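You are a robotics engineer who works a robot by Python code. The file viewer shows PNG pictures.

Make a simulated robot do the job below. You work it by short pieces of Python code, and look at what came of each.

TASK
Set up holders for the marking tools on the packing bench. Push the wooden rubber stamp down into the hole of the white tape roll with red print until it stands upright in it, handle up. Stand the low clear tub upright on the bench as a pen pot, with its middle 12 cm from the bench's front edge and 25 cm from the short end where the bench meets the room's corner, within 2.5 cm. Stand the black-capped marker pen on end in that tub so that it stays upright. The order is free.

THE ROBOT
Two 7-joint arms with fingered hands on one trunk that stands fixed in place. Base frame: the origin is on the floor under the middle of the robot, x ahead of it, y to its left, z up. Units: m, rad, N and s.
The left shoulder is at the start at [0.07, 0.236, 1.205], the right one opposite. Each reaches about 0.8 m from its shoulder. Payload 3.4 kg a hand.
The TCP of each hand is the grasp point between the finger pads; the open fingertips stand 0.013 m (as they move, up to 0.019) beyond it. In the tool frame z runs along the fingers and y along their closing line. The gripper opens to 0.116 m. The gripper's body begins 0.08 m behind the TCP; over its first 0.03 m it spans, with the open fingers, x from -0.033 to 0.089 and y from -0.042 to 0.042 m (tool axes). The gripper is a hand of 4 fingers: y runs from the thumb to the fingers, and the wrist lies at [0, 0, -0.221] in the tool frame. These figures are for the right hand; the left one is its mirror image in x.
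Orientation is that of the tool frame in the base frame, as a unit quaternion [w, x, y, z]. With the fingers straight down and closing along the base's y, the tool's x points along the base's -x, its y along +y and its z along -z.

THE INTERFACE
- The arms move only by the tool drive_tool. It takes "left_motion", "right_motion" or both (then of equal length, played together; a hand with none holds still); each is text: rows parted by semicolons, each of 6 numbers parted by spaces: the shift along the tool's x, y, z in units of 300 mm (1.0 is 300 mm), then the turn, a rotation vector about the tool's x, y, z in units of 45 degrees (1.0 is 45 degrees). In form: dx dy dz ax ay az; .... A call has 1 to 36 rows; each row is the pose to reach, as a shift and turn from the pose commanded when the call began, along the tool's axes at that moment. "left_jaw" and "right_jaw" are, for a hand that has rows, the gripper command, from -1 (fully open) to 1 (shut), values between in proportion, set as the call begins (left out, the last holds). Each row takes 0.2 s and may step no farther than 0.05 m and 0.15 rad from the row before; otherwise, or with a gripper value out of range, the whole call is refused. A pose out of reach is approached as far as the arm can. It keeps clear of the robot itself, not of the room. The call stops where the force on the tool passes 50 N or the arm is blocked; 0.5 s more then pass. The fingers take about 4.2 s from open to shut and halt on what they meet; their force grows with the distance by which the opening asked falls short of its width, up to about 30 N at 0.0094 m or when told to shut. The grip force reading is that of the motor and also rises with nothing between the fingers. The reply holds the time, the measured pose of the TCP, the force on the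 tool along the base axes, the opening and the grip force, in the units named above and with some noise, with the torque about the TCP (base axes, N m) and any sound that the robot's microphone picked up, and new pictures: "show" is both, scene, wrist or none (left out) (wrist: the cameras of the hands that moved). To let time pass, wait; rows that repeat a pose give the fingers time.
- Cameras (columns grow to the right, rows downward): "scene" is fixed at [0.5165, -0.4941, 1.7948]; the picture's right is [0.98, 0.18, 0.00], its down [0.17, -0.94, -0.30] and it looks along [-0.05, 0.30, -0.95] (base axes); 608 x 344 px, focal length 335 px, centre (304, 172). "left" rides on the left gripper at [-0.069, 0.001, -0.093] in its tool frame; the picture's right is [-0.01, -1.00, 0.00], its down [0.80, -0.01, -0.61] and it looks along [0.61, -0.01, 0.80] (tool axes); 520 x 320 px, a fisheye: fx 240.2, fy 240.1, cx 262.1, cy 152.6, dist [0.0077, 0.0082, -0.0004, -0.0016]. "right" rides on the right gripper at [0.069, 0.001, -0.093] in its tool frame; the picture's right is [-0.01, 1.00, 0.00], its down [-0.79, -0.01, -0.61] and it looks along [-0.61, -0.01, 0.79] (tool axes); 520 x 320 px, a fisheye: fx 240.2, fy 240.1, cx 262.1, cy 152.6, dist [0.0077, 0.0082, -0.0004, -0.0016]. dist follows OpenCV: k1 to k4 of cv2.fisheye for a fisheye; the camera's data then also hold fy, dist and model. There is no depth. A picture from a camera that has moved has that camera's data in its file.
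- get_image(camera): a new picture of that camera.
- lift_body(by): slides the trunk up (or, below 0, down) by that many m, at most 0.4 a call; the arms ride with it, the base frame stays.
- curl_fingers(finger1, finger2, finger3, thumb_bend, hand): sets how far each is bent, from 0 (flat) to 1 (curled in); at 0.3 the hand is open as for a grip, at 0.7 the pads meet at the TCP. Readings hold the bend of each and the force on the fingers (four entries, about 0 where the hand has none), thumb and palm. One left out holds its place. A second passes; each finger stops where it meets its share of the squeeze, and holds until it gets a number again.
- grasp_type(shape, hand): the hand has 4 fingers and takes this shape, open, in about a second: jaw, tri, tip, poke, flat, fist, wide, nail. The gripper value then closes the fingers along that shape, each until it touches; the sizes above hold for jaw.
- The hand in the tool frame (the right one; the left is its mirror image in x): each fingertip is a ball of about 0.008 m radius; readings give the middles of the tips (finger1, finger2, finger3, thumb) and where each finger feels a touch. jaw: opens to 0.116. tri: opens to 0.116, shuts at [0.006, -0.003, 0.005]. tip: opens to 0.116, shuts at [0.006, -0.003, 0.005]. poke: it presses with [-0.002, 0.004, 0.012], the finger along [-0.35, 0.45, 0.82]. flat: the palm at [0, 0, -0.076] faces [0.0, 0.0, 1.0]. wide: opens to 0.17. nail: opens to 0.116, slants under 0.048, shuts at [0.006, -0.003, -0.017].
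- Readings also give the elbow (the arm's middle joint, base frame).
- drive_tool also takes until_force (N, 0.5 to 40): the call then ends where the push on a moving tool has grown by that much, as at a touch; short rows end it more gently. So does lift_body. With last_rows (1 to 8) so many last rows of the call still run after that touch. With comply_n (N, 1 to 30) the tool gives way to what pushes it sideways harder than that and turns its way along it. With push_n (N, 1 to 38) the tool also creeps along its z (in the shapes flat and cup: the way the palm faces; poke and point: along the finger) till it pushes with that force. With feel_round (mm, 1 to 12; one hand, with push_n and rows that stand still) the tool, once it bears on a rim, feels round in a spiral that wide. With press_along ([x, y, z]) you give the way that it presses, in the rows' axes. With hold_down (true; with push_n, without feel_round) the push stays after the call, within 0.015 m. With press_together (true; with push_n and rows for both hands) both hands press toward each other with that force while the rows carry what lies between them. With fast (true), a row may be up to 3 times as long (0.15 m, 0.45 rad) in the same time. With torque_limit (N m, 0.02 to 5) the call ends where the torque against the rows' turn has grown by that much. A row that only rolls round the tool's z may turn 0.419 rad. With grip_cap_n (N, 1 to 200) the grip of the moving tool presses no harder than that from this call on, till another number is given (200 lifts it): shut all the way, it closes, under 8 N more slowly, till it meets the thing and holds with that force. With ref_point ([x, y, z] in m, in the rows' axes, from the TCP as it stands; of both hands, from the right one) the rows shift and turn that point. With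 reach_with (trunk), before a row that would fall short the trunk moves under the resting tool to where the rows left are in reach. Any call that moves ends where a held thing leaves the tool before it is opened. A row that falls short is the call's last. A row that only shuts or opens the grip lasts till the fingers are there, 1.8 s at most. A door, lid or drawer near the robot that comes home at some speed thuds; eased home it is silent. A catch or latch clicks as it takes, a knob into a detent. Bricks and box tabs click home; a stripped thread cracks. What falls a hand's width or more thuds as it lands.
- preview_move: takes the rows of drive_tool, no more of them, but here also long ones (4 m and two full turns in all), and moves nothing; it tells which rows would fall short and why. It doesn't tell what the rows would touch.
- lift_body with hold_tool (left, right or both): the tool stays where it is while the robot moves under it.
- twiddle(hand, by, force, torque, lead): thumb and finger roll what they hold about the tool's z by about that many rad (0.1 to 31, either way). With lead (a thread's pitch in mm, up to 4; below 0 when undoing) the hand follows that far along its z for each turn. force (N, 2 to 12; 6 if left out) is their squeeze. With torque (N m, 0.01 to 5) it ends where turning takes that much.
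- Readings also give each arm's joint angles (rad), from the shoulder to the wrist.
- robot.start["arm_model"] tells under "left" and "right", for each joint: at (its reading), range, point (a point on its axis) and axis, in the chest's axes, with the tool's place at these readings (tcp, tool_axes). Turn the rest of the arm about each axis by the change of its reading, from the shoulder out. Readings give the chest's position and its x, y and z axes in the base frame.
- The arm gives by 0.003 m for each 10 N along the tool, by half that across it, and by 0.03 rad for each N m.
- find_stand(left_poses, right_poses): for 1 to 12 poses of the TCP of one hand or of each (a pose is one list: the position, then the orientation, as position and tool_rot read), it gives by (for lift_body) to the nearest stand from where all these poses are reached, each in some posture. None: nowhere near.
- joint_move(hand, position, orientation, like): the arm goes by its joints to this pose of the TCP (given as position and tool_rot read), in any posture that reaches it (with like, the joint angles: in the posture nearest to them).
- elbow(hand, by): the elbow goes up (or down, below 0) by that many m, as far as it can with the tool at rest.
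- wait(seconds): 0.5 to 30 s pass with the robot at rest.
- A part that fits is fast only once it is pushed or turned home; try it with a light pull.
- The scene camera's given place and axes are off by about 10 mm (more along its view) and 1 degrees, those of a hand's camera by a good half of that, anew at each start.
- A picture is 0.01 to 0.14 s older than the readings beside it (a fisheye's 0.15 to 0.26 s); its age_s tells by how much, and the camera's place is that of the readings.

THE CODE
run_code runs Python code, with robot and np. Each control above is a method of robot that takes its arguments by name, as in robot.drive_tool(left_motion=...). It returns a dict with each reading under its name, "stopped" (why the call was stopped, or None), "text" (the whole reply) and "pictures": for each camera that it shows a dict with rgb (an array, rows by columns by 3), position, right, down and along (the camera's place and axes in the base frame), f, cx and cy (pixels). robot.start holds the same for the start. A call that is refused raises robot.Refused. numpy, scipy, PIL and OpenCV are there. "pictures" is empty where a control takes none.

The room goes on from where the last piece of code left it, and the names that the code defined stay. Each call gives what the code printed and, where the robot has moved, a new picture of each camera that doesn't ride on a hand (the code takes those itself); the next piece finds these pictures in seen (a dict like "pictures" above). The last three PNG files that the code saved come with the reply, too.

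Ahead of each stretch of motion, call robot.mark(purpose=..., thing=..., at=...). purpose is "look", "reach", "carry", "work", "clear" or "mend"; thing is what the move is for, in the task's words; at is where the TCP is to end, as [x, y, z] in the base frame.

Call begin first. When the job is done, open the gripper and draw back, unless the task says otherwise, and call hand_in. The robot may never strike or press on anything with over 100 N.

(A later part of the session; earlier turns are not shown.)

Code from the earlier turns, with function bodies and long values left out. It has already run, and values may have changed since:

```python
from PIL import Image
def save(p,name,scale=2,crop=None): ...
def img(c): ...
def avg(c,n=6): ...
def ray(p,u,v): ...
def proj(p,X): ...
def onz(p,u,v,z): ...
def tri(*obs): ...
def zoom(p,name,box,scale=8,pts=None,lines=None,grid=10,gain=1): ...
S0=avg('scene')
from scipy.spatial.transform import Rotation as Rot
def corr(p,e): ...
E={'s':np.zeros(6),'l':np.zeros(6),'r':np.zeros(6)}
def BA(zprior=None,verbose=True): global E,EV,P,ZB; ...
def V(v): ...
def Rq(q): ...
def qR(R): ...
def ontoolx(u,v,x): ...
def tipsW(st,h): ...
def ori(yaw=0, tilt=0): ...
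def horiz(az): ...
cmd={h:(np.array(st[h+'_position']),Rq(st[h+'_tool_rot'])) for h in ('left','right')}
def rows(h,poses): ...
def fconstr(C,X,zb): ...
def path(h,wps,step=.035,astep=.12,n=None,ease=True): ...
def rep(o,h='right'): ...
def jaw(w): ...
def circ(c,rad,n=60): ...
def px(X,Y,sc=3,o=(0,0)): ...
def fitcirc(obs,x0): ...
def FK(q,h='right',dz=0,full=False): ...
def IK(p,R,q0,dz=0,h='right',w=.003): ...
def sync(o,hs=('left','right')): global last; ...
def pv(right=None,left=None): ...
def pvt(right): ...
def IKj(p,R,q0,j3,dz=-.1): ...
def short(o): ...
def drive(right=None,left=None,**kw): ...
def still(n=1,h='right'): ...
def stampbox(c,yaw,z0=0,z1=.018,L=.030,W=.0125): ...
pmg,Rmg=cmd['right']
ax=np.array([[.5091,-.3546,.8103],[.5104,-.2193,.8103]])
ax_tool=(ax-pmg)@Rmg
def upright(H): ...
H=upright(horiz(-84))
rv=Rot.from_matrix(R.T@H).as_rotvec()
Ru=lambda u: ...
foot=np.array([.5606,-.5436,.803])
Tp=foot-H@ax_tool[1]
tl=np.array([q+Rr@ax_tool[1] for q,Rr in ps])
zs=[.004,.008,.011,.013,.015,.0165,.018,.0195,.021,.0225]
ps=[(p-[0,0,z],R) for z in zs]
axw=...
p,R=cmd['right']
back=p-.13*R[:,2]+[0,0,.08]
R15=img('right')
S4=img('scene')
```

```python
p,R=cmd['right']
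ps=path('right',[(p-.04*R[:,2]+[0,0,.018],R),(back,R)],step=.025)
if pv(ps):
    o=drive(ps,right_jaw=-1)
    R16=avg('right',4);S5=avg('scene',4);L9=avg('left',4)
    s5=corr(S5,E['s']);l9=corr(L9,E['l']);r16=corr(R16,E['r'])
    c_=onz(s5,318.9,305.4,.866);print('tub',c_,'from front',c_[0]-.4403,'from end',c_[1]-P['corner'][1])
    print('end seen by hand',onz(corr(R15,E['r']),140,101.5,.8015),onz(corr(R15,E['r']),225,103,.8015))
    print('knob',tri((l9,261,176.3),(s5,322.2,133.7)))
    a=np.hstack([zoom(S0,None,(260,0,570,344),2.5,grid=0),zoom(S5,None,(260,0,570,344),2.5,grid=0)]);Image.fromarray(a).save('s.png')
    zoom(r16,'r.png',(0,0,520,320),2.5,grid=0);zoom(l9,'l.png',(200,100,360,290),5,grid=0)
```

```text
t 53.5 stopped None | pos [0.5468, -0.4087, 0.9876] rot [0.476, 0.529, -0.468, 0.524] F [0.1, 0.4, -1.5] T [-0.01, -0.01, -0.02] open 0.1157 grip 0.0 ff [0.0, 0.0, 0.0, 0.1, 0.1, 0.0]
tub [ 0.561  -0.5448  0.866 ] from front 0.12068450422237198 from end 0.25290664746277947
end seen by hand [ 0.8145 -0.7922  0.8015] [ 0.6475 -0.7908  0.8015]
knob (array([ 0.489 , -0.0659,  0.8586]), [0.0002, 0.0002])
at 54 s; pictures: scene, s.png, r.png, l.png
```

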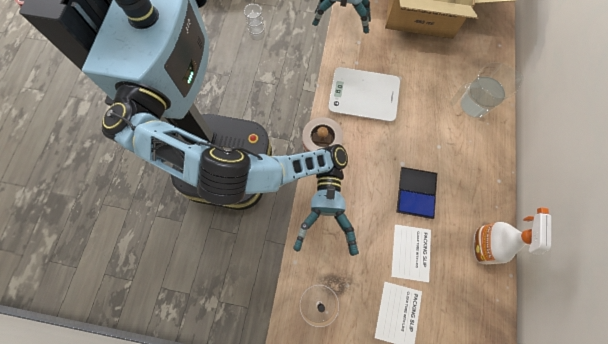

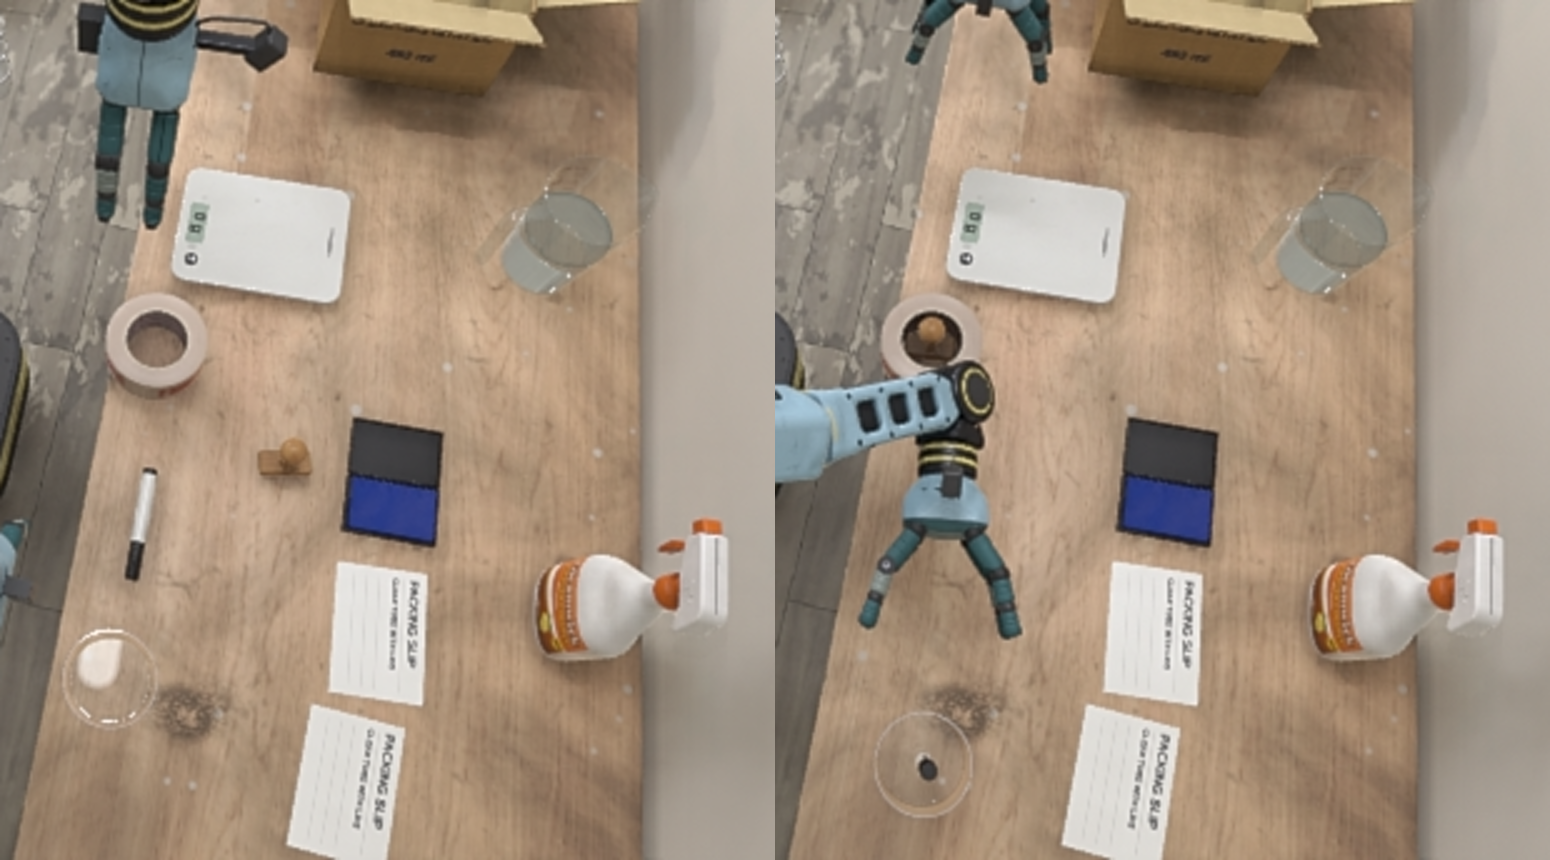

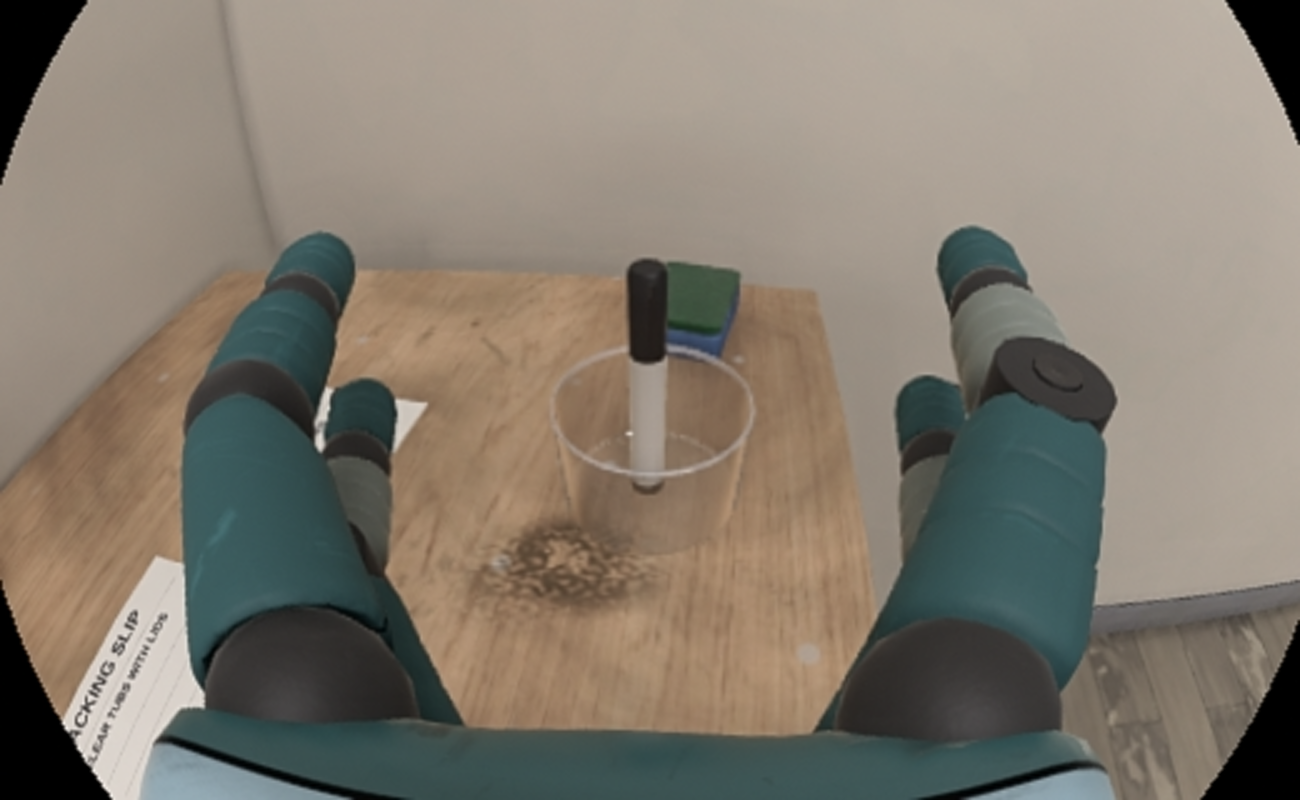

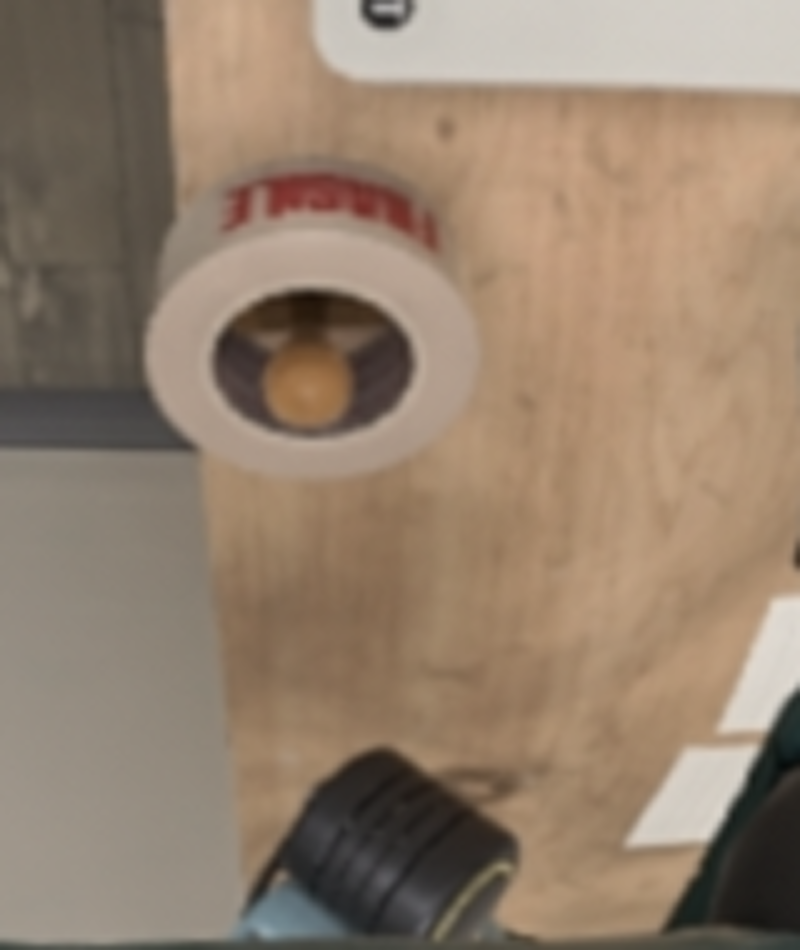

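Request:
hand_in()

```text
Handed in.
```

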